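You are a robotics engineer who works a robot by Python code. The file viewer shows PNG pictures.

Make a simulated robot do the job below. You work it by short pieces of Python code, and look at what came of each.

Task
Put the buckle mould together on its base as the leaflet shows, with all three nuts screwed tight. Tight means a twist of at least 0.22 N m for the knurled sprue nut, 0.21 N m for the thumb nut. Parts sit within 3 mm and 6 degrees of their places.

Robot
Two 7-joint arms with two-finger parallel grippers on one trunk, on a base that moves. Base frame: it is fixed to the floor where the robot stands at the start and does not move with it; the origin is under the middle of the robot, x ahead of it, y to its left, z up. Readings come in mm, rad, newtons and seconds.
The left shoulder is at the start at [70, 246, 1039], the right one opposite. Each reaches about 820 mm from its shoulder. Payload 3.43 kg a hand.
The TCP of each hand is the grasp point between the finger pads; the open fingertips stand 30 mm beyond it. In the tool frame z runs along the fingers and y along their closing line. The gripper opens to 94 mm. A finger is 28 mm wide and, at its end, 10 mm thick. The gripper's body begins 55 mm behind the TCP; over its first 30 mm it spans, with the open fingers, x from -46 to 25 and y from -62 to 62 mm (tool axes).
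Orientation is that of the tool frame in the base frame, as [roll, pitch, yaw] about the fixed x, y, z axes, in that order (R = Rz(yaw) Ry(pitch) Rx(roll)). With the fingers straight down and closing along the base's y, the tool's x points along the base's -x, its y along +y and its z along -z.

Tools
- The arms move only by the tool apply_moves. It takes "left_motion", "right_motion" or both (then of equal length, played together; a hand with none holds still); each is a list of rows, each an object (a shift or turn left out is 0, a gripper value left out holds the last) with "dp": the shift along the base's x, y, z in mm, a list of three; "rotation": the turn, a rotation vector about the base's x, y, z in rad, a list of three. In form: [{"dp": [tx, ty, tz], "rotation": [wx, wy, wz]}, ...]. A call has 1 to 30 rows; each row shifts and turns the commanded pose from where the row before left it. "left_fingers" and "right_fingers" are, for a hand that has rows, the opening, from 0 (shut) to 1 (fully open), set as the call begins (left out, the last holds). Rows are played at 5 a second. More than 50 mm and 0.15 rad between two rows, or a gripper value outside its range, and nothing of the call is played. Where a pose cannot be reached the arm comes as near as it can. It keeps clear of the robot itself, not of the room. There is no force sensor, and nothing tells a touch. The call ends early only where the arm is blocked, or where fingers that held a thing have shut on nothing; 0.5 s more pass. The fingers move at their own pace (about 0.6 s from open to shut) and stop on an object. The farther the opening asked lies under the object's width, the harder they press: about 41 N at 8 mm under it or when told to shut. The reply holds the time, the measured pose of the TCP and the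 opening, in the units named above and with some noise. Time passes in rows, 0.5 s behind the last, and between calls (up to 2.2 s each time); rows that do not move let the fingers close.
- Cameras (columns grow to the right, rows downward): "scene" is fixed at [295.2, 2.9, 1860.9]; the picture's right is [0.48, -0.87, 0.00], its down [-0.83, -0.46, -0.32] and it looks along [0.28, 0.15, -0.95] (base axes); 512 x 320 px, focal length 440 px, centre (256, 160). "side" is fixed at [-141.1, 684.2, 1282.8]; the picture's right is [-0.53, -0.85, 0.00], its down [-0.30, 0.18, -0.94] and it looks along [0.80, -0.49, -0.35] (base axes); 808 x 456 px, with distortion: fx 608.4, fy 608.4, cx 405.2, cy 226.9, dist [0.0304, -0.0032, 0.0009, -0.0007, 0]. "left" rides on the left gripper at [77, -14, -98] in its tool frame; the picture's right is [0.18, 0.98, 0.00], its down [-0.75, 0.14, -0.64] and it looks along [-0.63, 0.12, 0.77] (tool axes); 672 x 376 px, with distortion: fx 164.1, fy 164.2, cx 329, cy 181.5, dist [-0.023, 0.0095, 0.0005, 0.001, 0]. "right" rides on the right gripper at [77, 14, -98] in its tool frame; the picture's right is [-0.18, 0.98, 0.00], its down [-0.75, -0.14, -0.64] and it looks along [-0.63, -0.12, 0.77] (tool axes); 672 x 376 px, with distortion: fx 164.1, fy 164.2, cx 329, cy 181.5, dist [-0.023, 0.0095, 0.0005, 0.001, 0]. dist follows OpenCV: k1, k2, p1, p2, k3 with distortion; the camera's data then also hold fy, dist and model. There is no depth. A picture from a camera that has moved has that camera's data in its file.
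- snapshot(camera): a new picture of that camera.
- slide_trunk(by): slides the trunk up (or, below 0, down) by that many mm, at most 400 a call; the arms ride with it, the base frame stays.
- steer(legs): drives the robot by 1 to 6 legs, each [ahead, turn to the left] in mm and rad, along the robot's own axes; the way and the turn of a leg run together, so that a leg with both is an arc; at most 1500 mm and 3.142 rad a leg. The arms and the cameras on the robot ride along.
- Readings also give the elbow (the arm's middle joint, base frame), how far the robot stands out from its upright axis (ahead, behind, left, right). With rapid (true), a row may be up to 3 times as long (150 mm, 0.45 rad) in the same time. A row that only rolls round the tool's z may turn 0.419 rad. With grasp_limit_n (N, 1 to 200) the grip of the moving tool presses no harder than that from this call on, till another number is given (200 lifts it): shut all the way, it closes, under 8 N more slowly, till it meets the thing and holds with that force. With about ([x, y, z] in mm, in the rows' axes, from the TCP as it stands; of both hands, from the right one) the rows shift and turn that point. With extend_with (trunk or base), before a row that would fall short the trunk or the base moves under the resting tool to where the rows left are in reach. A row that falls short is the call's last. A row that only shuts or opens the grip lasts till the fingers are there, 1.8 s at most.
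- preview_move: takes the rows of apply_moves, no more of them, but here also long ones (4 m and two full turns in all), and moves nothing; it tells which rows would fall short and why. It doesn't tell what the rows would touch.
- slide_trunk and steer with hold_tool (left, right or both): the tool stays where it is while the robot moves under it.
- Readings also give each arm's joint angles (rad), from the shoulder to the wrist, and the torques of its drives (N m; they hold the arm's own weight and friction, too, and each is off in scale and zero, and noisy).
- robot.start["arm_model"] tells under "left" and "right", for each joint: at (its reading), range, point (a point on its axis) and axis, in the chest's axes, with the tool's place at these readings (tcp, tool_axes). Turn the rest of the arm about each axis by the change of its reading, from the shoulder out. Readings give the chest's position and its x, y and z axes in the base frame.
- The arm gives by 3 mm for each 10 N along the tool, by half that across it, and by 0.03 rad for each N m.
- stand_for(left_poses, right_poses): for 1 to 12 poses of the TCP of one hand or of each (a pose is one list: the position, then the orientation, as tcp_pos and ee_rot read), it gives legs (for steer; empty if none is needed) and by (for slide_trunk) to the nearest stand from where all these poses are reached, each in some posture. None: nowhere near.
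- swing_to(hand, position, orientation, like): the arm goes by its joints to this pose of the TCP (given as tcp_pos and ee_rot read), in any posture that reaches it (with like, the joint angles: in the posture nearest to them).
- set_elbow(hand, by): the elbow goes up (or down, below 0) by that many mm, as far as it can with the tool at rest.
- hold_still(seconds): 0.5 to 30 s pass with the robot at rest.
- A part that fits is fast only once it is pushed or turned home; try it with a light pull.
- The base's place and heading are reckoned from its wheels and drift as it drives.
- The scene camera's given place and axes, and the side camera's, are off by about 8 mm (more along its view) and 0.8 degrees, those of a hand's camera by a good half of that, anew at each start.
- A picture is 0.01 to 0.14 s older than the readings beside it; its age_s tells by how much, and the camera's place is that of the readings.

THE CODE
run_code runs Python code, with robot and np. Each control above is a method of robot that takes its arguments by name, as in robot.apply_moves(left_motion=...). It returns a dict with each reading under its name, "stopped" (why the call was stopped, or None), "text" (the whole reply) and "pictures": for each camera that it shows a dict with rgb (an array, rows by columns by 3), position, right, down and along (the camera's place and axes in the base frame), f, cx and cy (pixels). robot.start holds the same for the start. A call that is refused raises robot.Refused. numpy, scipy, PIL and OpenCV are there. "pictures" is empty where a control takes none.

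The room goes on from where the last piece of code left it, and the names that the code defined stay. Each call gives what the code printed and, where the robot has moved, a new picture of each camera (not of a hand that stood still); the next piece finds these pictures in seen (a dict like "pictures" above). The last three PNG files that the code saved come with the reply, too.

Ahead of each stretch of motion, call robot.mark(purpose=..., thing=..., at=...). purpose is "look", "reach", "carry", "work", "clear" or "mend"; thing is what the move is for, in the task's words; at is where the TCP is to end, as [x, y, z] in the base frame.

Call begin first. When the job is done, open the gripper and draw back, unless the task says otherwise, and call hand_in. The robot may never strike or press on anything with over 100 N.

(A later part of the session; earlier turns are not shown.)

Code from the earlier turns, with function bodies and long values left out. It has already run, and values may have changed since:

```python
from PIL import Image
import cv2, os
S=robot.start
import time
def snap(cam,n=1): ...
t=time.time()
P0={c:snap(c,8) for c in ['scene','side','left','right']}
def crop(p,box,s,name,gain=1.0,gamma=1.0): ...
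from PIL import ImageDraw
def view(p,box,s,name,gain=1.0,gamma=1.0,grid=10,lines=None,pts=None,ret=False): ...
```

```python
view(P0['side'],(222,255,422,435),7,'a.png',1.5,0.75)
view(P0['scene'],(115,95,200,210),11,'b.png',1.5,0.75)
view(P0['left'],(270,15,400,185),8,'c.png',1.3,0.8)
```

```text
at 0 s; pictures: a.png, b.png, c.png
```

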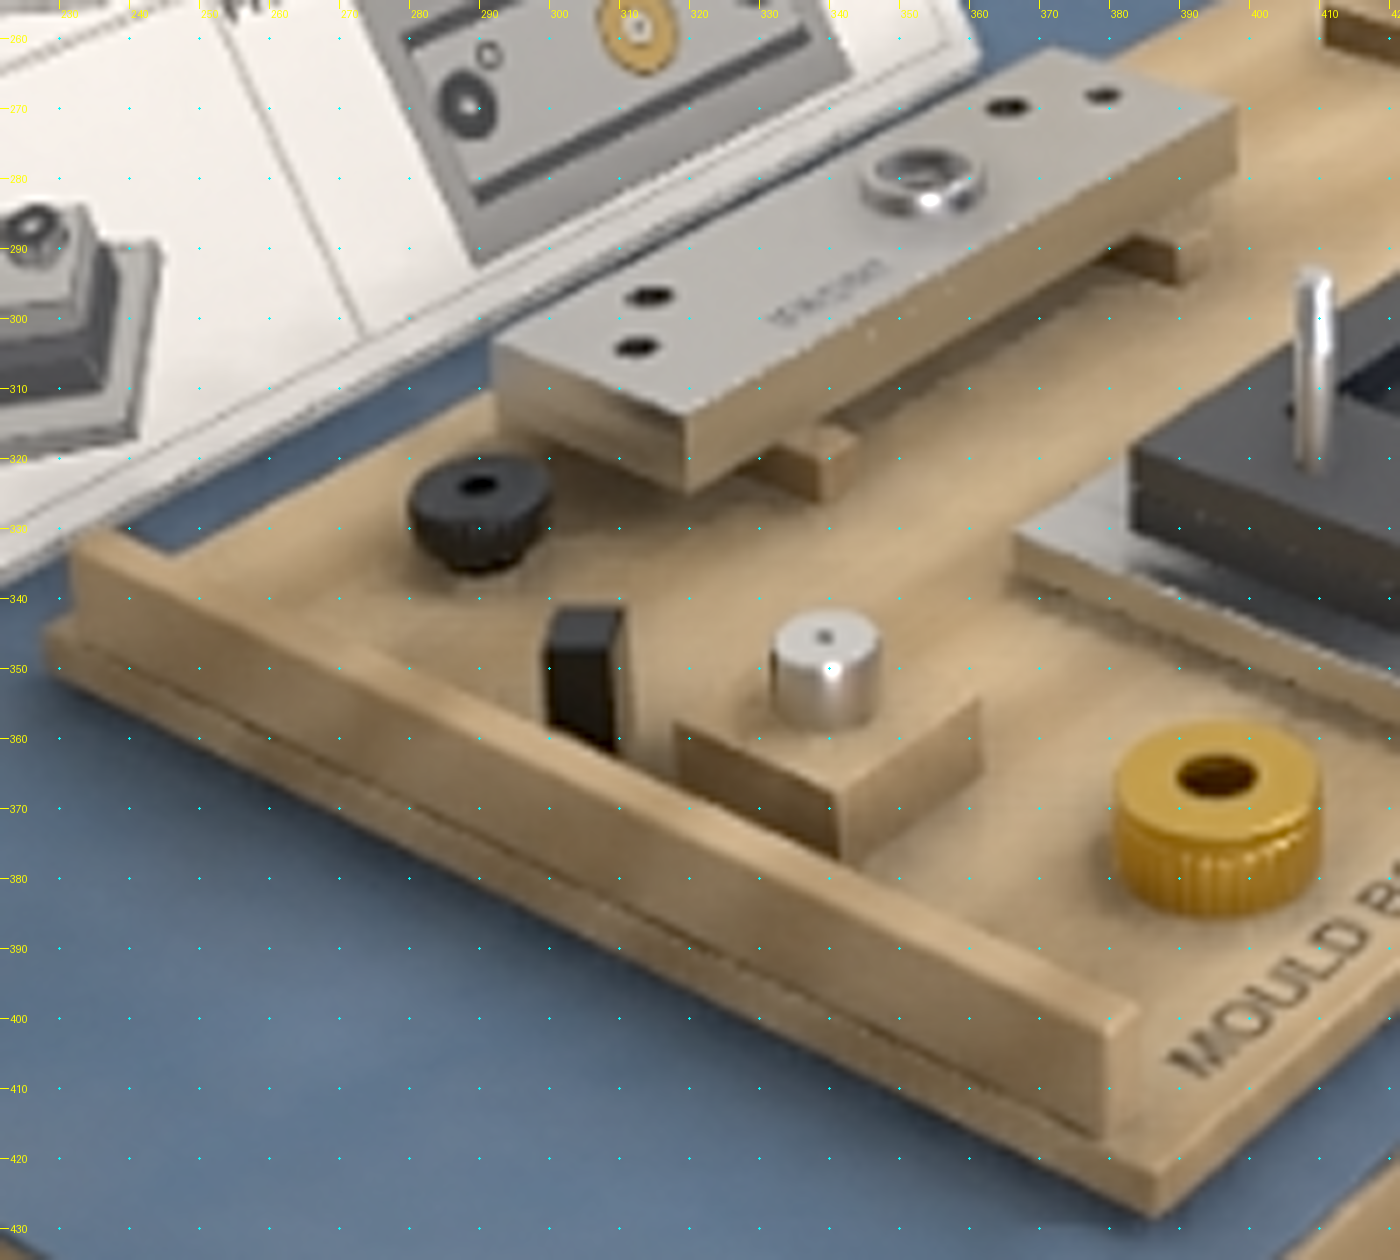

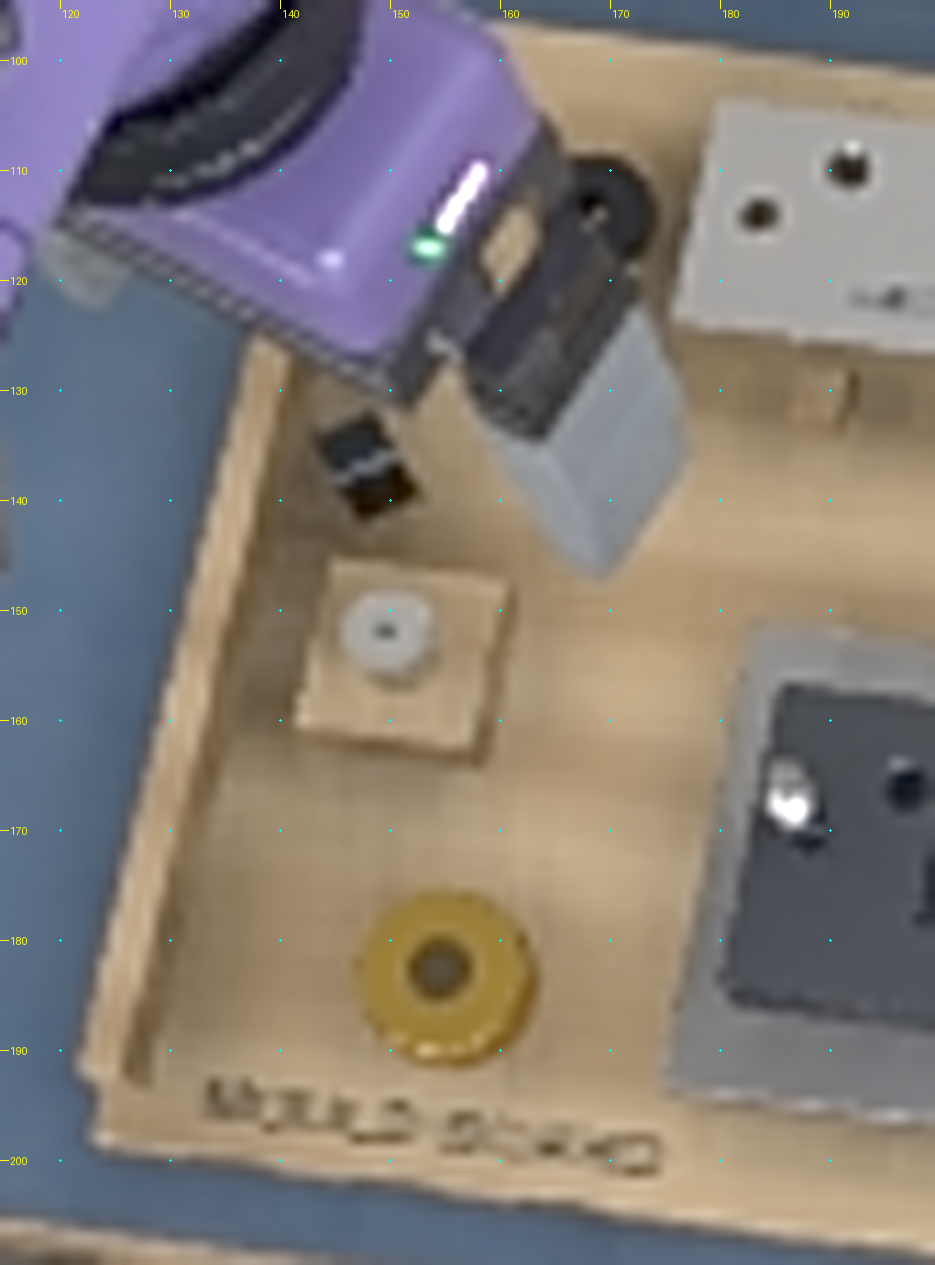

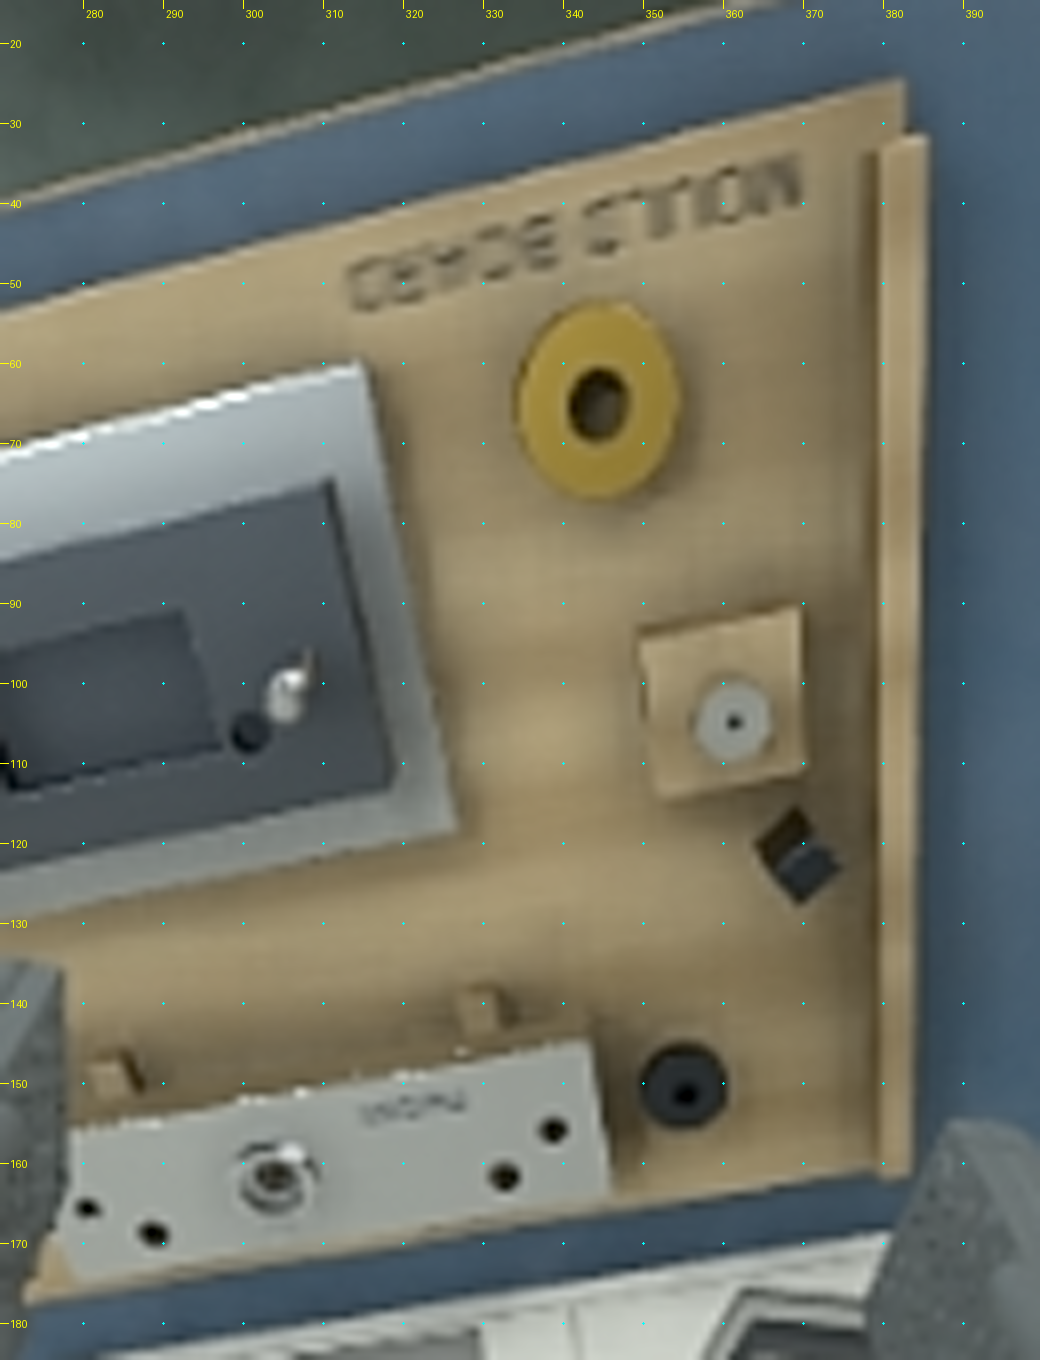

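```python
from scipy.spatial.transform import Rotation as Rot
from scipy.optimize import least_squares
np.set_printoptions(precision=2,suppress=True,linewidth=160)
def cv(box,s,d): return {k:(box[0]+(x+.5)/s-.5, box[1]+(y+.5)/s-.5) for k,(x,y) in d.items()}
obs={'side':{}, 'scene':{}, 'left':{}}
obs['side'].update(cv((355,245),9,dict(dBL=(255,662),dBR=(893,253),dFR=(1235,354),dFL=(628,797),bBL=(104,772),bFL=(686,1003),bFR=(1368,466),hR=(894,345),sL=(493,442),sR=(1026,110),tdR=(98,228),tsR=(221,213),pBL=(524,592),pBR=(717,458),pFR=(880,508),pFL=(676,648),qBR=(835,377),qFR=(996,427),qFL=(921,479))))
obs['side'].update(cv((222,255),7,dict(tdL=(650,296),tsL=(637,347),nL=(479,485),bush=(825,637),snut=(1217,776),boFL=(1154,1178),tBL=(493,343),tFL=(688,417),tFR=(1239,103),tBR=(1053,47),blk=(585,628))))
obs['side'].update(cv((405,200),8,dict(nR=(777,195),brR=(1080,305),brS=(1047,268),cop=(352,205),rsq=(430,290),boFR=(1538,343),dw1=(183,298),dw2=(319,232),blue=(536,171),blade=(634,116))))
obs['scene'].update(cv((165,95),10,dict(tsL=(190,194),tdL=(272,153),tdR=(735,211),tsR=(798,270),tBL=(152,90),tBR=(873,177),tFR=(843,381),tFL=(110,291),dBL=(208,621),dBR=(957,715),hL=(324,717),hR=(810,779),bBL=(186,564),bBR=(1025,673),bFR=(963,1103),bFL=(102,990),sL=(214,708),sR=(875,795))))
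obs['scene'].update(cv((278,110),10,dict(nR=(1004,485),brR=(861,846),brS=(934,789),cop=(725,145),rsq=(611,283),boFR=(1190,1252),dw1=(203,180),dw2=(427,207),blue=(824,284),blade=(1029,307))))
obs['scene'].update(cv((115,95),11,dict(bush=(386,631),snut=(439,969),boFL=(92,1145),nL=(592,205),blk=(350,443))))
obs['left'].update(cv((205,50),11,dict(dFL=(1166,275),dFR=(180,520),dBR=(381,882),dBL=(1250,699),bFL=(1212,112),bFR=(108,388),bBR=(420,945),bBL=(1346,757),hL=(1059,622),hR=(477,750),pFL=(966,452),pBL=(1021,645),pBR=(731,704),pFR=(657,521),qFR=(474,567),qBR=(556,744),qFL=(597,538),sL=(1106,586),sR=(254,768))))
obs['left'].update(cv((270,15),8,dict(snut=(598,405),bush=(734,722),nL=(686,1094),tsL=(553,1130),tdL=(505,1176),tdR=(153,1233),tsR=(87,1208),boFL=(906,77),tFL=(590,1040),tBL=(613,1195),blk=(810,873))))
obs['left'].update(cv((60,90),8,dict(brR=(633,356),brS=(637,416),nR=(821,628),cop=(1157,771),rsq=(1153,673),boFR=(134,101),blue=(1009,718))))
def camRt(p):
    R=np.array([p['right'],p['down'],p['along']]).T
    U,_,Vt=np.linalg.svd(R); return U@Vt, np.array(p['position'],float)
def intr(p):
    return (p['f'],p.get('fy',p['f']),p['cx']-0.5,p['cy']-0.5,np.array(p.get('dist',np.zeros(5))))
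def proj(K,R,t,X):
    X=np.atleast_2d(X); c=(X-t)@R
    x=c[:,0]/c[:,2]; y=c[:,1]/c[:,2]; r2=x*x+y*y
    k1,k2,p1,p2,k3=K[4]
    d=1+k1*r2+k2*r2**2+k3*r2**3
    xd=x*d+2*p1*x*y+p2*(r2+2*x*x); yd=y*d+p1*(r2+2*y*y)+2*p2*x*y
    return np.c_[K[0]*xd+K[2],K[1]*yd+K[3]]
def ray(K,R,uv):
    uv=np.atleast_2d(np.array(uv,float))
    M=np.array([[K[0],0,K[2]],[0,K[1],K[3]],[0,0,1]])
    n=cv2.undistortPointsIter(uv.reshape(-1,1,2),M,K[4],None,None,(3,50,1e-9)).reshape(-1,2)
    d=np.c_[n,np.ones(len(n))]@R.T
    return d/np.linalg.norm(d,axis=1,keepdims=True)
def tri(rays):
    A=np.zeros((3,3));b=np.zeros(3)
    for t,d in rays:
        M=np.eye(3)-np.outer(d,d);A+=M;b+=M@t
    return np.linalg.solve(A,b)
cams=['side','scene','left']
KK={c:intr(P0[c]) for c in P0}
names=sorted({k for c in cams for k in obs[c] if sum(k in obs[d] for d in cams)>=2})
X0=np.array([tri([(camRt(P0[c])[1],ray(KK[c],camRt(P0[c])[0],obs[c][k])[0]) for c in cams if k in obs[c]]) for k in names])
def camp(c,d):
    R,t=camRt(P0[c]); return Rot.from_rotvec(d[3:]).as_matrix()@R,t+d[:3]
planes=[['dBL','dBR','dFR','dFL','hL','hR','pFL','pBL','pBR','pFR'],['tsL','tdL','tdR','tsR','tBL','tFL','tFR','tBR'],['boFL','boFR'],['nL','nR'],['bBL','bBR','bFL','bFR']]
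def res(x):
    X=x[18:].reshape(-1,3); r=[]
    for i,c in enumerate(cams):
        d=x[6*i:6*i+6]; R,t=camp(c,d)
        ks=[k for k in names if k in obs[c]]
        r.append(((proj(KK[c],R,t,X[[names.index(k) for k in ks]])-np.array([obs[c][k] for k in ks]))/0.4).ravel())
        s=0.55 if c=='left' else 1
        r.append(d[:3]/(5*s)); r.append(d[3:]/(0.008*s))
    for pl in planes:
        z=X[[names.index(k) for k in pl],2]; r.append((z-z.mean())/0.2)
    return np.concatenate(r)
sol=least_squares(res,np.r_[np.zeros(18),X0.ravel()],x_scale='jac',loss='soft_l1')
print(sol.cost,len(sol.fun)); print(sol.x[:18].reshape(3,6)*[1,1,1,57.3,57.3,57.3])
X1=dict(zip(names,sol.x[18:].reshape(-1,3)))
ex=X1['boFR']-X1['boFL']; ang=np.arctan2(ex[1],ex[0]); print('board x-axis angle',np.degrees(ang),np.linalg.norm(ex))
def Rz(a): return np.array([[np.cos(a),-np.sin(a),0],[np.sin(a),np.cos(a),0],[0,0,1]])
O=np.mean([X1[k] for k in ['dBL','dBR','dFR','dFL']],0)
for k in names: print(k,X1[k],(X1[k]-O)@Rz(ang))
d0={c:sol.x[6*i:6*i+6].copy() for i,c in enumerate(cams)}
view(P0['right'],(400,30,630,215),6,'a.png',1.6,0.7)
view(P0['right'],(200,120,480,290),5,'b.png',1.6,0.7)
view(P0['left'],(170,120,490,290),4.5,'c.png',1.4,0.8)
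```

```text
14.546223619373022 264
[[ 4.01  0.7   0.85  0.52 -0.14  0.05]
 [-1.   -0.13  2.06  0.45 -0.01  0.4 ]
 [-0.67 -0.17 -0.87 -0.11  0.04 -0.03]]
board x-axis angle -68.2862803229781 653.496859967943
bBL [525.29 344.76 847.83] [-103.14   55.4   -20.98]
bBR [601.8  152.   847.78] [104.25  55.17 -21.03]
bFL [424.05 304.18 847.8 ] [-102.89  -53.67  -21.02]
bFR [500.16 111.98 847.78] [103.82 -54.07 -21.03]
blade [779.09 -65.08 864.89] [371.52 139.57  -3.92]
blk [512.62 440.19 864.43] [-196.49   78.93   -4.38]
blue [760.04 -19.12 864.83] [321.77 138.87  -3.98]
boFL [354.51 410.71 835.48] [-227.59  -78.86  -33.34]
boFR [ 596.29 -196.42  835.51] [425.91 -78.86 -33.31]
brR [639.59 -87.34 854.89] [340.58   1.72 -13.92]
brS [660.58 -96.43 855.35] [356.8   17.86 -13.47]
bush [478.71 407.15 868.97] [-178.34   35.21    0.15]
cop [786.49  17.85 855.17] [297.21 177.12 -13.65]
dBL [510.66 325.27 868.8 ] [-90.44  34.6   -0.02]
dBR [577.58 156.9  868.81] [90.74 34.48 -0.01]
dFL [445.85 300.17 868.86] [-91.1  -34.9    0.05]
dFR [513.82 131.44 868.79] [ 90.81 -34.18  -0.02]
dw1 [704.1  123.45 880.73] [168.62 139.64  11.91]
dw2 [724.13  72.66 879.64] [223.22 139.46  10.82]
hL [503.46 287.88 868.83] [-58.37  14.08   0.01]
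hR [546.78 179.19 868.84] [58.64 14.11  0.02]
nL [591.42 430.2  853.03] [-158.05  148.45  -15.79]
nR [739.35 -79.72 853.02] [370.41  97.22 -15.79]
pBL [507.78 279.94 868.81] [-49.4   15.15  -0.  ]
pBR [529.04 227.83 868.8 ] [ 6.88 15.63 -0.01]
pFL [478.58 269.48 868.86] [-50.49 -15.85   0.04]
pFR [499.44 215.88 868.83] [  7.03 -16.3    0.02]
qBR [543.25 193.97 868.24] [43.6  16.3  -0.58]
qFL [503.84 204.89 869.18] [ 18.87 -16.27   0.37]
qFR [513.12 182.46 868.55] [ 43.14 -15.96  -0.27]
rsq [741.97  26.3  849.34] [272.89 138.88 -19.48]
sL [484.21 299.1  910.31] [-75.92   0.34  41.5 ]
sR [539.86 157.64 910.09] [76.09 -0.3  41.28]
snut [421.75 358.82 854.33] [-154.5   -35.59  -14.49]
tBL [623.21 413.66 866.83] [-130.92  171.86   -1.99]
tBR [690.83 244.01 866.87] [ 51.71 171.92  -1.95]
tFL [571.68 392.94 866.84] [-130.74  116.32   -1.97]
tFR [639.36 223.08 866.87] [ 52.11 116.36  -1.94]
tdL [623.43 378.16 866.87] [-97.86 158.94  -1.95]
tdR [666.35 269.3  866.87] [ 19.15 158.53  -1.95]
tsL [603.94 389.66 866.87] [-115.76  145.09   -1.95]
tsR [660.06 247.54 866.87] [ 37.04 144.64  -1.94]
at 0 s; pictures: a.png, b.png, c.png
```

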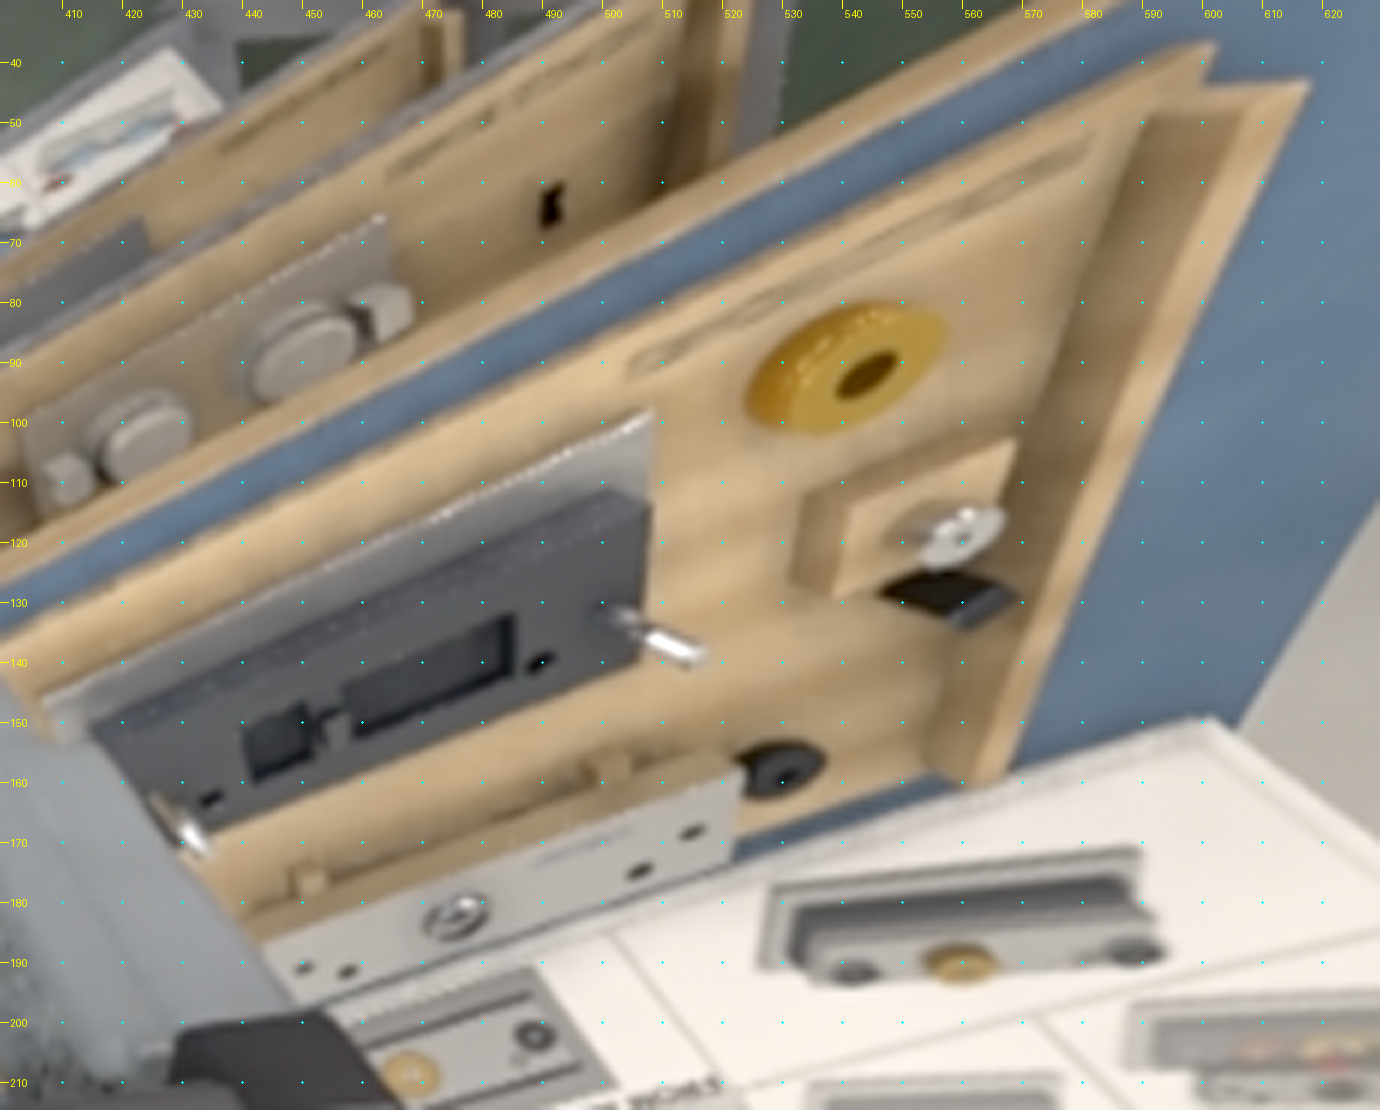

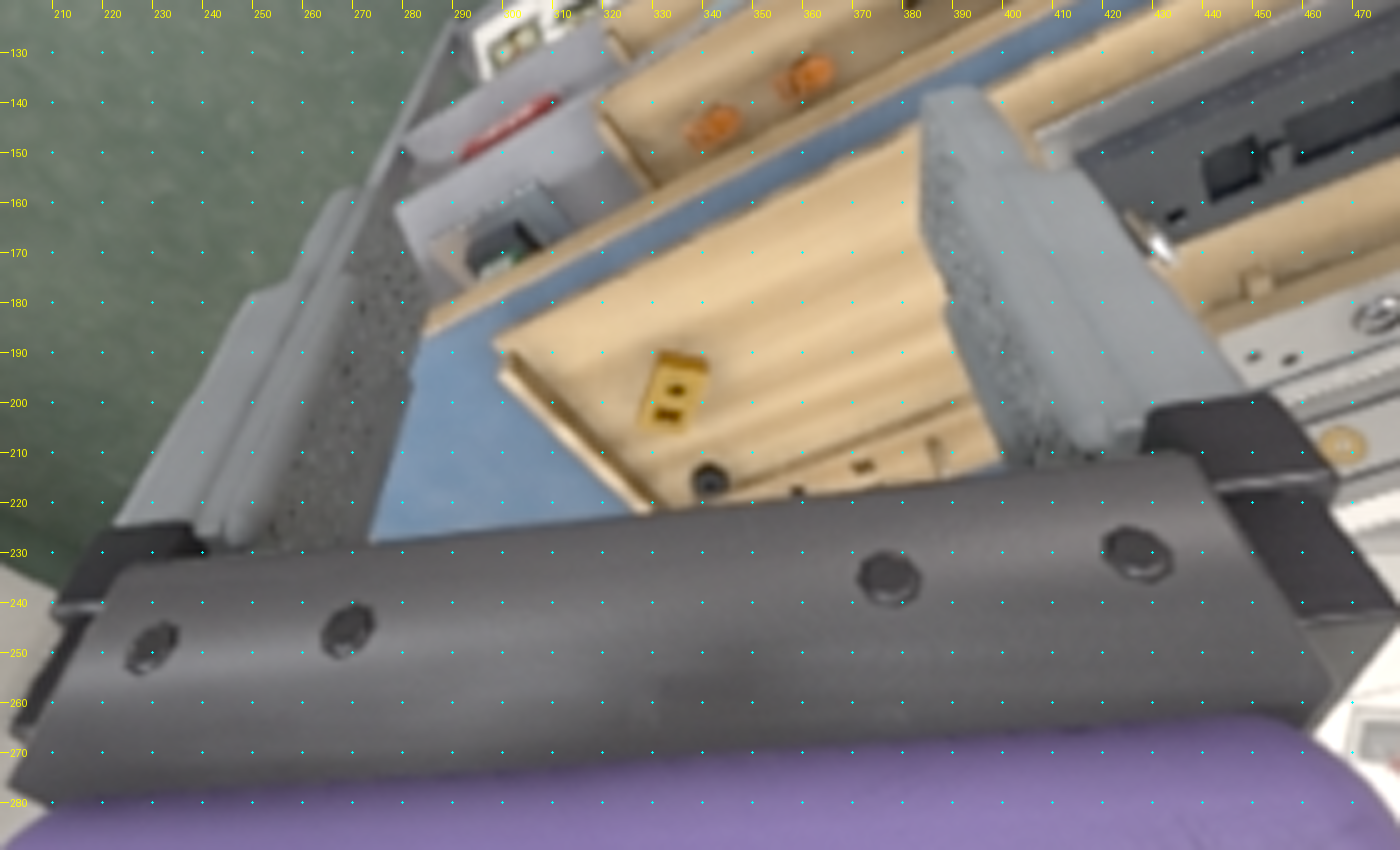

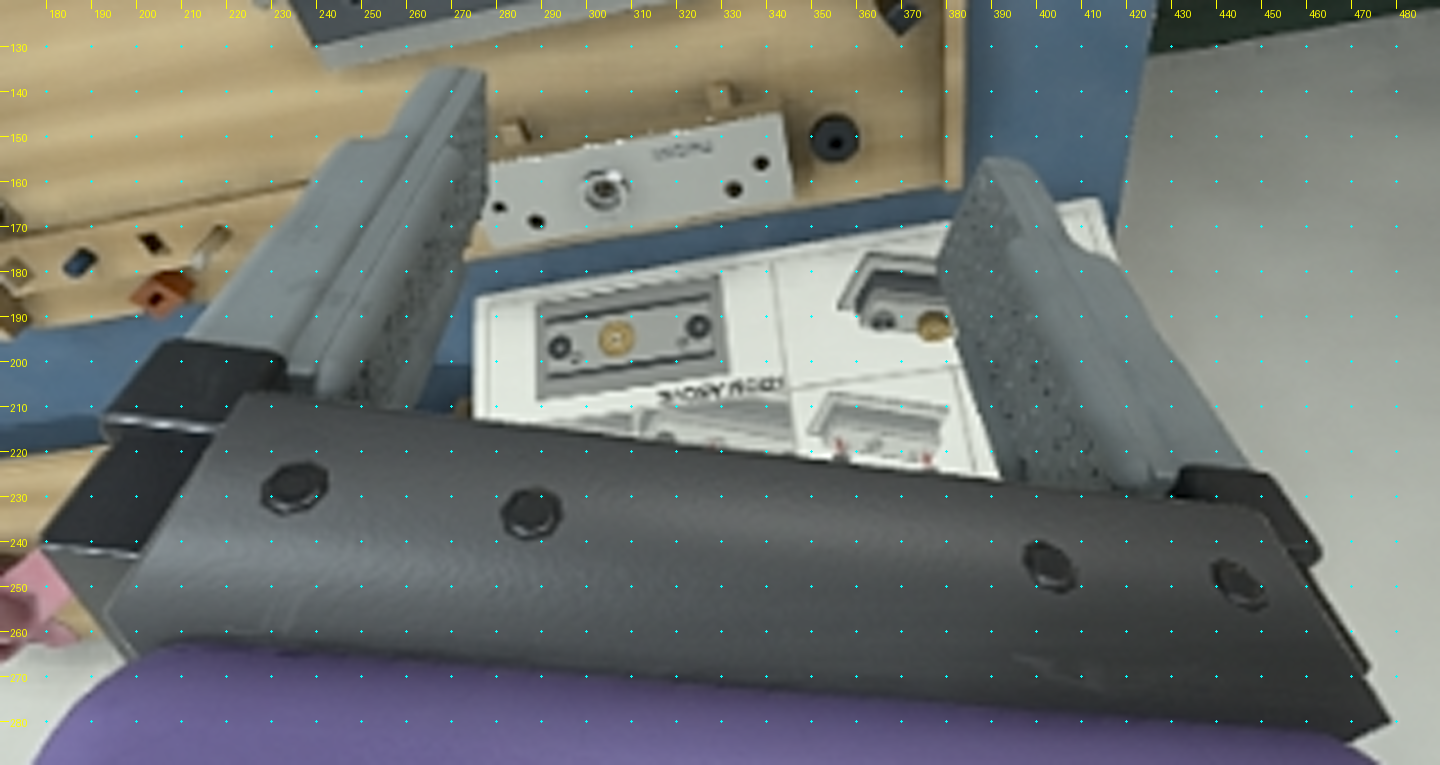

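```python
obs['right']=cv((400,30),6,dict(snut=(866,375),bush=(963,537),nL=(787,776),tsL=(692,832),tdL=(639,871),tdR=(348,972),tsR=(304,968),hL=(540,662),hR=(211,799),boFL=(1218,41),bFL=(655,409)))
obs['right'].update(cv((200,120),5,dict(brR=(676,390),brS=(668,414),rsq=(863,466),boFR=(492,342))))
def r1(d):
    R,t=camp('right',d); ks=list(obs['right'])
    return np.r_[((proj(KK['right'],R,t,[X1[k] for k in ks])-np.array([obs['right'][k] for k in ks]))/0.4).ravel(),d[:3]/2.7,d[3:]/0.0044]
s=least_squares(r1,np.zeros(6),x_scale='jac'); d0['right']=s.x; print(s.cost,s.x*[1,1,1,57.3,57.3,57.3])
RM=Rz(ang)
toM=lambda X:(np.array(X)-O)@RM
def tri0(**kw): return toM(tri([(camp(c,d0[c])[1],ray(KK[c],camp(c,d0[c])[0],uv)[0]) for c,uv in kw.items()]))
def onz0(c,uv,z):
    R,t=camp(c,d0[c]); d=ray(KK[c],R,uv)[0]; return toM(t+d*(z+O[2]-t[2])/d[2])
print('shelf FL',tri0(scene=(294.5,78),side=(367,210.5)))
print('shelf FR',tri0(scene=(505,100),side=(499,155)))
print('leaflet BR',tri0(scene=(273.5,98),side=(361,263)))
print('leaflet BL',tri0(left=(413,164),side=(153,370)))
print('leaflet TR',tri0(scene=(284,-5),side=(294,112)))
print('table FR',tri0(scene=(493,255),side=(642,217)))
print('table front',onz0('scene',(200,218),-42),onz0('scene',(80,201),-42))
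print('base front',tri0(scene=(226,306),right=(318,27)),tri0(scene=(226,306),right=(318,27))@RM.T+O)
for uv in [(165,241),(385,272)]:
    print('low shelf',[onz0('scene',uv,z) for z in(-750,-650)])
print('robot',toM([0,0,0]),'side',toM(P0['side']['position']),'scene',toM(P0['scene']['position']))
view(P0['side'],(310,0,470,190),7,'a.png',1.6,0.7)
view(P0['right'],(200,0,560,200),4,'b.png',1.8,0.7)
view(P0['side'],(620,30,700,170),8,'c.png',1.6,0.7)
```

```text
4.542239755840785 [-1.91  1.64  0.97  0.02 -0.04  0.32]
shelf FL [144.93 256.9   43.98]
shelf FR [648.39 258.45  46.22]
leaflet BR [ 98.9  237.47 -39.61]
leaflet BL [-317.95  234.25  -37.85]
leaflet TR [ 93.14 364.85 217.26]
table FR [650.98 -96.22 -43.36]
table front [-36.46 -99.88 -42.  ] [-331.72  -97.22  -42.  ]
base front [ 147.12 -273.77 1089.59] [ 312.06   -9.53 1958.4 ]
low shelf [array([-270.75,  -81.53, -750.  ]), array([-247.82,  -93.24, -650.  ])]
low shelf [array([ 593.2 ,  -85.88, -750.  ]), array([ 566.59,  -97.34, -650.  ])]
robot [  22.82 -560.17 -868.82] side [-665.04 -438.12  413.98] scene [ 129.34 -284.84  992.08]
at 0 s; pictures: a.png, b.png, c.png
```

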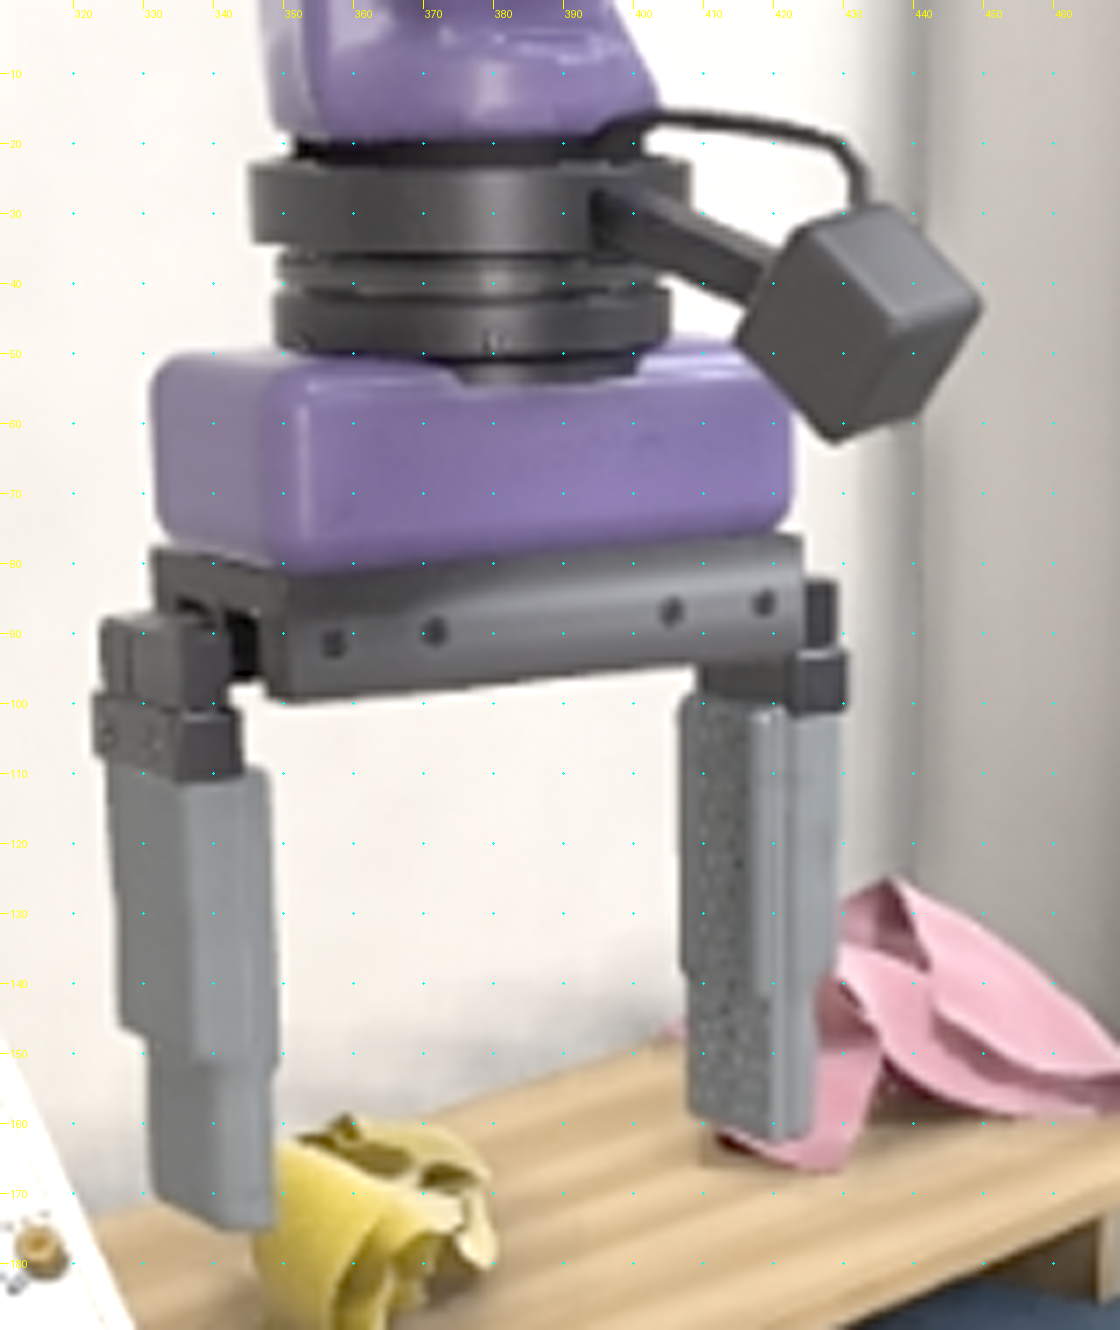

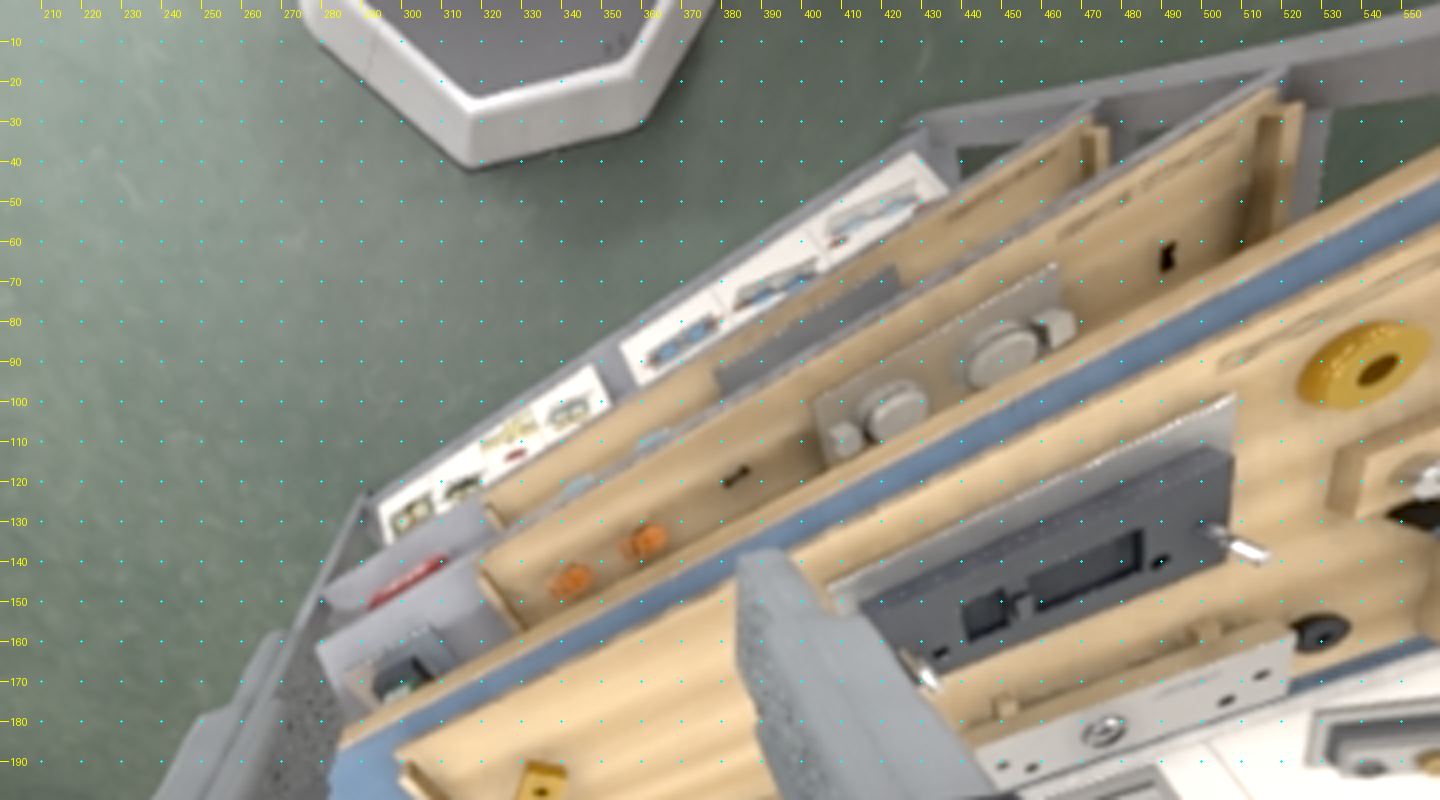

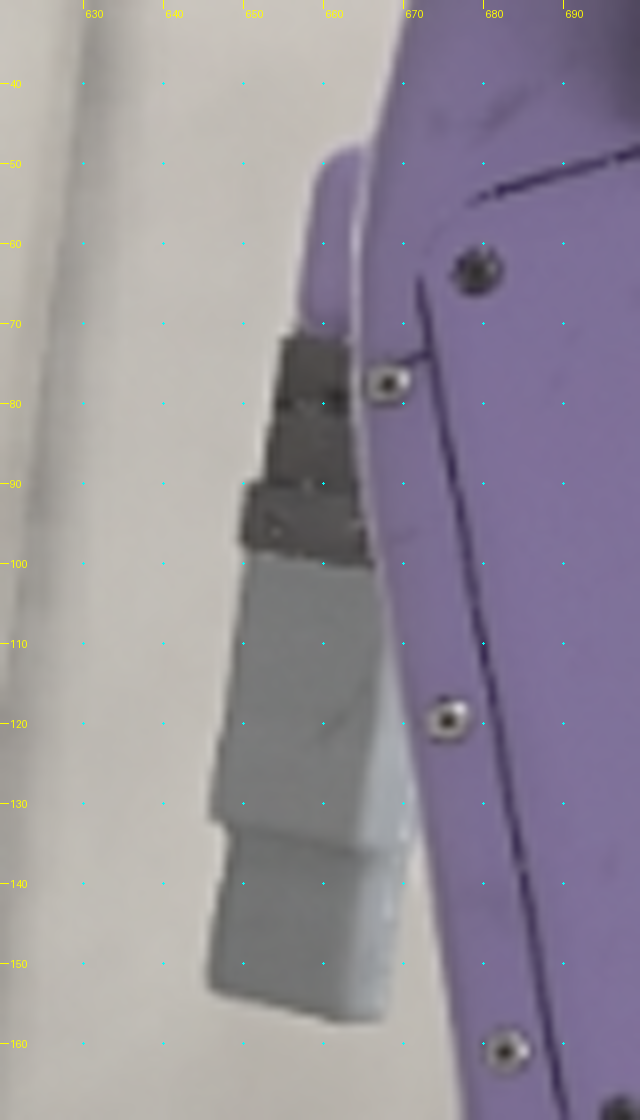

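```python
AM=S['arm_model']
def fk(h,q,full=False):
    m=AM[h]; R=np.eye(3); t=np.zeros(3); pts=[];axs=[]
    for i in range(7):
        a=np.array(m['axis'][i]); a/=np.linalg.norm(a); p=np.array(m['point'][i])
        pts.append(R@p+t); axs.append(R@a)
        Ri=Rot.from_rotvec(a*(q[i]-m['at'][i])).as_matrix()
        t=t+R@(p-Ri@p); R=R@Ri
    T=np.array(m['tool_axes']).T
    if full: return R@np.array(m['tcp'])+t,R@T,np.array(pts),np.array(axs)
    return R@np.array(m['tcp'])+t,R@T
RD=np.diag([-1.,1,-1])
def ik(h,p,R,q0,w=0.02):
    rg=np.array(AM[h]['range']); q0=np.clip(q0,rg[:,0]+1e-3,rg[:,1]-1e-3)
    def f(q):
        a,b=fk(h,q); return np.r_[(a-p)/100,Rot.from_matrix(b@R.T).as_rotvec()*2,w*(q-q0)]
    s=least_squares(f,q0,bounds=(rg[:,0],rg[:,1]))
    return s.x,np.linalg.norm(s.fun[:3])*100,np.linalg.norm(s.fun[3:6])/2
for h in ['left','right']:
    pts=fk(h,AM[h]['at'],True)[2]; print(np.linalg.norm(pts[3]-pts[1]),np.linalg.norm(pts[5]-pts[3]))
def track(h,q,wps,n=12):
    p,R=fk(h,q); psi=0; out=[]
    for name,pt,ps in wps:
        for k in range(1,n+1):
            q,e1,e2=ik(h,p+(pt-p)*k/n,Rz(np.radians(psi+(ps-psi)*k/n))@RD,q)
        p=pt;psi=ps; print(' ',name,q,round(e1,1),round(e2,3),'elbow',fk(h,q,True)[2][3])
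for stand in [(42,-450)]:
    c=lambda x,y,z:np.array([y-stand[1],-(x-stand[0]),z+O[2]-1038])
    print(stand)
    track('right',np.array(AM['right']['at']),[('cop',c(297,177,10),-155),('copP',c(31,0,33),-90),('brass',c(348,10,10),-225),('brassP',c(-21,0,33),-90),('blade',c(371,140,20),-180),('bladeP',c(31,0,45),-180),('dow',c(168,140,30),-180),('dowP',c(-58,14,50),-230)])
    track('left',np.array(AM['left']['at']),[('blk',c(-196,79,15),-60),('blkP',c(-33,0,45),-90),('top',c(-39,144,15),-90),('topP',c(0,0,45),-90),('nut',c(-158,148,5),-90),('nutP',c(-76,0,70),0),('snut',c(-154,-36,5),-90),('sp',c(13,0,70),0)])
def poseW(x,y,z,psi): return list(RM@np.array([x,y,z])+O)+list(Rot.from_matrix(Rz(ang+np.pi/2+np.radians(psi))@RD).as_euler('xyz'))
r=robot.stand_for(left_poses=[poseW(-196,79,15,-60),poseW(-39,144,15,-90),poseW(-158,148,5,-90),poseW(13,0,70,0)],right_poses=[poseW(297,177,10,-155),poseW(371,140,20,-180),poseW(-58,14,50,-230),poseW(348,10,10,-225)])
print(r['text'])
print(onz0('right',(316,42),60-O[2])@RM.T+O,onz0('right',(360,31),60-O[2])@RM.T+O)
```

```text
291.0068384076223 335.8057474195461
291.0450308801028 335.7917211606027
(42, -450)
  cop [ 1.98  0.53  0.92  1.14  1.6   1.62 -0.48] 0.0 0.0 elbow [ 317.36 -371.32   88.65]
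  copP [ 2.09  0.25  1.17  1.68  1.61  1.54 -0.76] 0.0 0.0 elbow [ 325.18 -290.59  132.68]
  brass [2.34 1.12 0.78 1.97 1.33 1.65 0.99] 0.0 0.0 elbow [ 189.65 -497.24   86.1 ]
  brassP [ 2.05  0.09  1.22  1.53  1.61  1.57 -0.75] 0.0 0.0 elbow [ 333.22 -243.9   124.06]
  blade [ 2.09  0.76  0.87  1.33  1.53  1.63 -0.1 ] 0.0 0.0 elbow [ 274.5  -429.7    96.09]
  bladeP [2.1  0.25 1.2  1.67 1.6  1.57 0.79] 0.0 0.0 elbow [ 323.8 -292.4  134.7]
  dow [2.01 0.38 1.03 1.28 1.59 1.63 0.25] 0.0 0.0 elbow [ 328.4  -329.41  104.88]
  dowP [ 2.05 -0.05  1.23  1.32  1.64  1.64  1.61] 0.0 0.0 elbow [ 330.38 -203.62  122.72]
  blk [ 2.56  0.11  0.11  1.69  0.09 -1.04 -0.62] 0.0 0.0 elbow [253.42 274.54 224.16]
  blkP [ 2.71 -0.03  0.48  1.86  0.07 -1.05 -0.7 ] 0.0 0.0 elbow [213.69 224.   252.13]
  top [ 2.26 -0.09  0.39  1.19  0.1  -1.3  -0.76] 0.0 0.0 elbow [309.32 207.7  160.98]
  topP [ 2.69 -0.09  0.53  1.8   0.1  -1.07 -0.65] 0.0 0.0 elbow [218.6  204.68 246.77]
  nut [ 2.3   0.13  0.29  1.32 -0.   -1.22 -0.95] 0.0 0.0 elbow [304.15 274.07 170.49]
  nutP [ 2.9  -0.27  0.21  1.91  0.55 -1.11  0.43] 0.0 0.0 elbow [164.73 162.6  262.21]
  snut [ 2.79  0.2   0.24  2.16 -0.19 -0.84 -0.87] 0.0 0.0 elbow [193.83 296.7  258.51]
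  sp [ 2.86 -0.38  0.36  1.75  0.61 -1.18  0.63] 0.0 0.0 elbow [169.74 128.4  246.76]
legs: [[0.0, 0.464], [167.7, 0.0], [0.0, -0.202]]
by: 100.0
[ 253.16 -106.51   60.  ] [251.2 129.2  60. ]
at 0 s; pictures: scene, side
```

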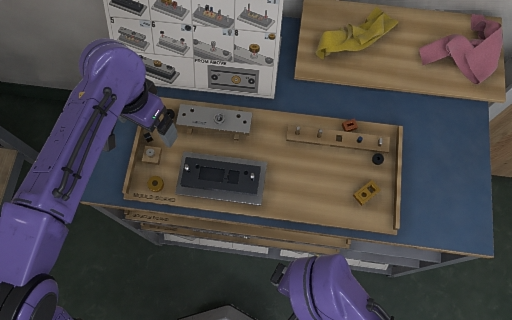

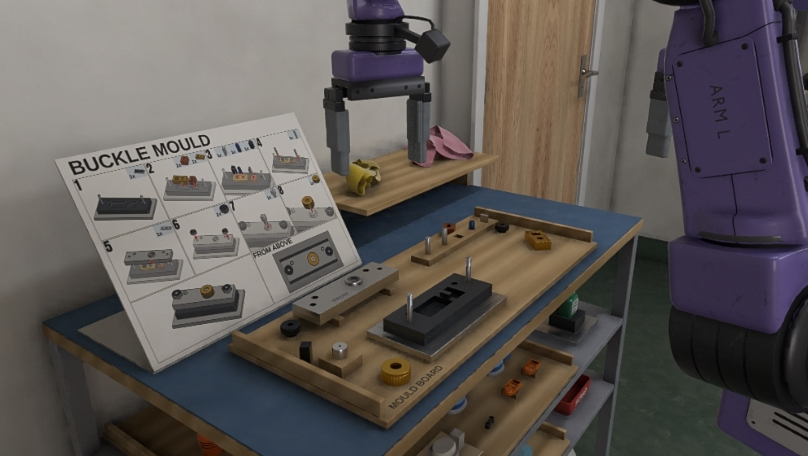

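```python
def snap(cam,n=1):
    acc=None; ps=[];Rs=[]
    for i in range(n):
        r=robot.snapshot(camera=cam)
        p=r['pictures'][cam]
        a=p['rgb'].astype(np.float32)
        acc=a if acc is None else acc+a
        R,t=camRt(p); ps.append(t); Rs.append(R)
    p=dict(p); p['f32']=acc/n; p['rgb']=np.clip(acc/n+0.5,0,255).astype(np.uint8)
    Rm=Rot.from_matrix(np.array(Rs)).mean().as_matrix()
    p['R']=Rm; p['t']=np.mean(ps,0); p['sd']=(np.std(ps,0),np.std([Rot.from_matrix(R@Rm.T).as_rotvec() for R in Rs],0)*1000); p['cam']=cam; p['n']=n
    p['noise']=float(np.std(a-p['f32']))
    return p
P1={c:snap(c,16) for c in ['scene','side','left','right']}
for c in P1: print(c,P1[c]['t'],P1[c]['sd'],P1[c]['noise'],P0[c]['position'],S['pictures'][c]['position'])
for h in ['left','right']:
    Rt=Rot.from_euler('xyz',S[h+'_ee_rot']).as_matrix(); R,t=camRt(S['pictures'][h])
    print(h,Rt.T@(t-np.array(S[h+'_tcp_pos']))); print(np.round((Rt.T@R).T,4).tolist())
    print(S[h+'_tcp_pos'],S[h+'_ee_rot'])
print([m for m in dir(robot) if not m.startswith('_')])
```

```text
scene [ 295.2    2.9 1860.9] (array([0., 0., 0.]), array([0., 0., 0.])) 0.7415949702262878 [ 295.2    2.9 1860.9] [ 295.2    2.9 1860.9]
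side [-141.1  684.2 1282.8] (array([0., 0., 0.]), array([0., 0., 0.])) 0.7723494172096252 [-141.1  684.2 1282.8] [-141.1  684.2 1282.8]
left [ 400.   325.7 1219.8] (array([0., 0., 0.]), array([0., 0., 0.])) 4.814589977264404 [ 400.   325.7 1219.8] [ 400.   325.7 1219.8]
right [ 277.8  -43.8 1209. ] (array([0., 0., 0.]), array([0., 0., 0.])) 1.1984261274337769 [ 277.8  -43.8 1209. ] [ 277.8  -43.8 1209. ]
left [ 76.09 -16.19 -99.36]
[[0.1861, 0.9825, -0.0006], [-0.7548, 0.1425, -0.6403], [-0.6291, 0.1196, 0.7681]]
[476.3, 341.9, 1120.6] [3.141, 0.002, 3.141]
right [ 76.26  14.88 -98.33]
[[-0.1803, 0.9836, 0.0018], [-0.7542, -0.1371, -0.6421], [-0.6313, -0.1171, 0.7666]]
[354.2, -58.8, 1110.8] [3.14, 0.002, 3.138]
['Refused', 'start']
at 0 s; pictures: none, as the robot has not moved
```

```python
LOG=[]
def rec(r,tag=''):
    d={k:v for k,v in r.items() if k not in('pictures',)}; d['tag']=tag
    d['campose']={c:camRt(p) for c,p in r['pictures'].items()}
    LOG.append(d); return r
robot.mark(purpose='reach',thing='copper insert',at=[float(v) for v in (X1['cop']+[0,0,22])])
r=rec(robot.steer(legs=[[108,0.379]]),'drive')
print(r['text'])
```

```text
time_s: 2.2
left_tcp_pos: [424.9, 511.6, 1119.6]
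left_ee_rot: [3.141, -0.001, -2.767]
left_width: 93.9
left_joint angles: [2.957, 0.03, -0.237, 1.496, 0.559, -1.758, 0.302]
left_joint torques: [10.57, -3.24, 0.47, -8.53, -0.03, 0.13, 0.15]
left_elbow: [149.6, 317.9, 1318.5]
right_tcp_pos: [456.4, 94.1, 1111.3]
right_ee_rot: [3.14, 0.003, -2.768]
right_width: 94.2
right_joint angles: [2.552, 0.52, 1.319, 1.829, 1.775, 2.011, -2.58]
right_joint torques: [11.11, 0.55, 6.69, -7.66, 0.12, -0.01, 0.13]
right_elbow: [448.2, -238.6, 1255.6]
trunk travel left (down, up): [-619.0, 221.0]
robot x, y, heading: [108.7, 19.8, 0.377]
stands out: [528.0, 272.0, 403.0, 433.0]
chest position: [105.6, 18.4, 1038.1]
chest axes: [[0.9307, 0.3658, 0.0003], [-0.3658, 0.9307, 0.0003], [-0.0002, -0.0004, 1.0]]
at 2 s; pictures: scene, right, left, side
```

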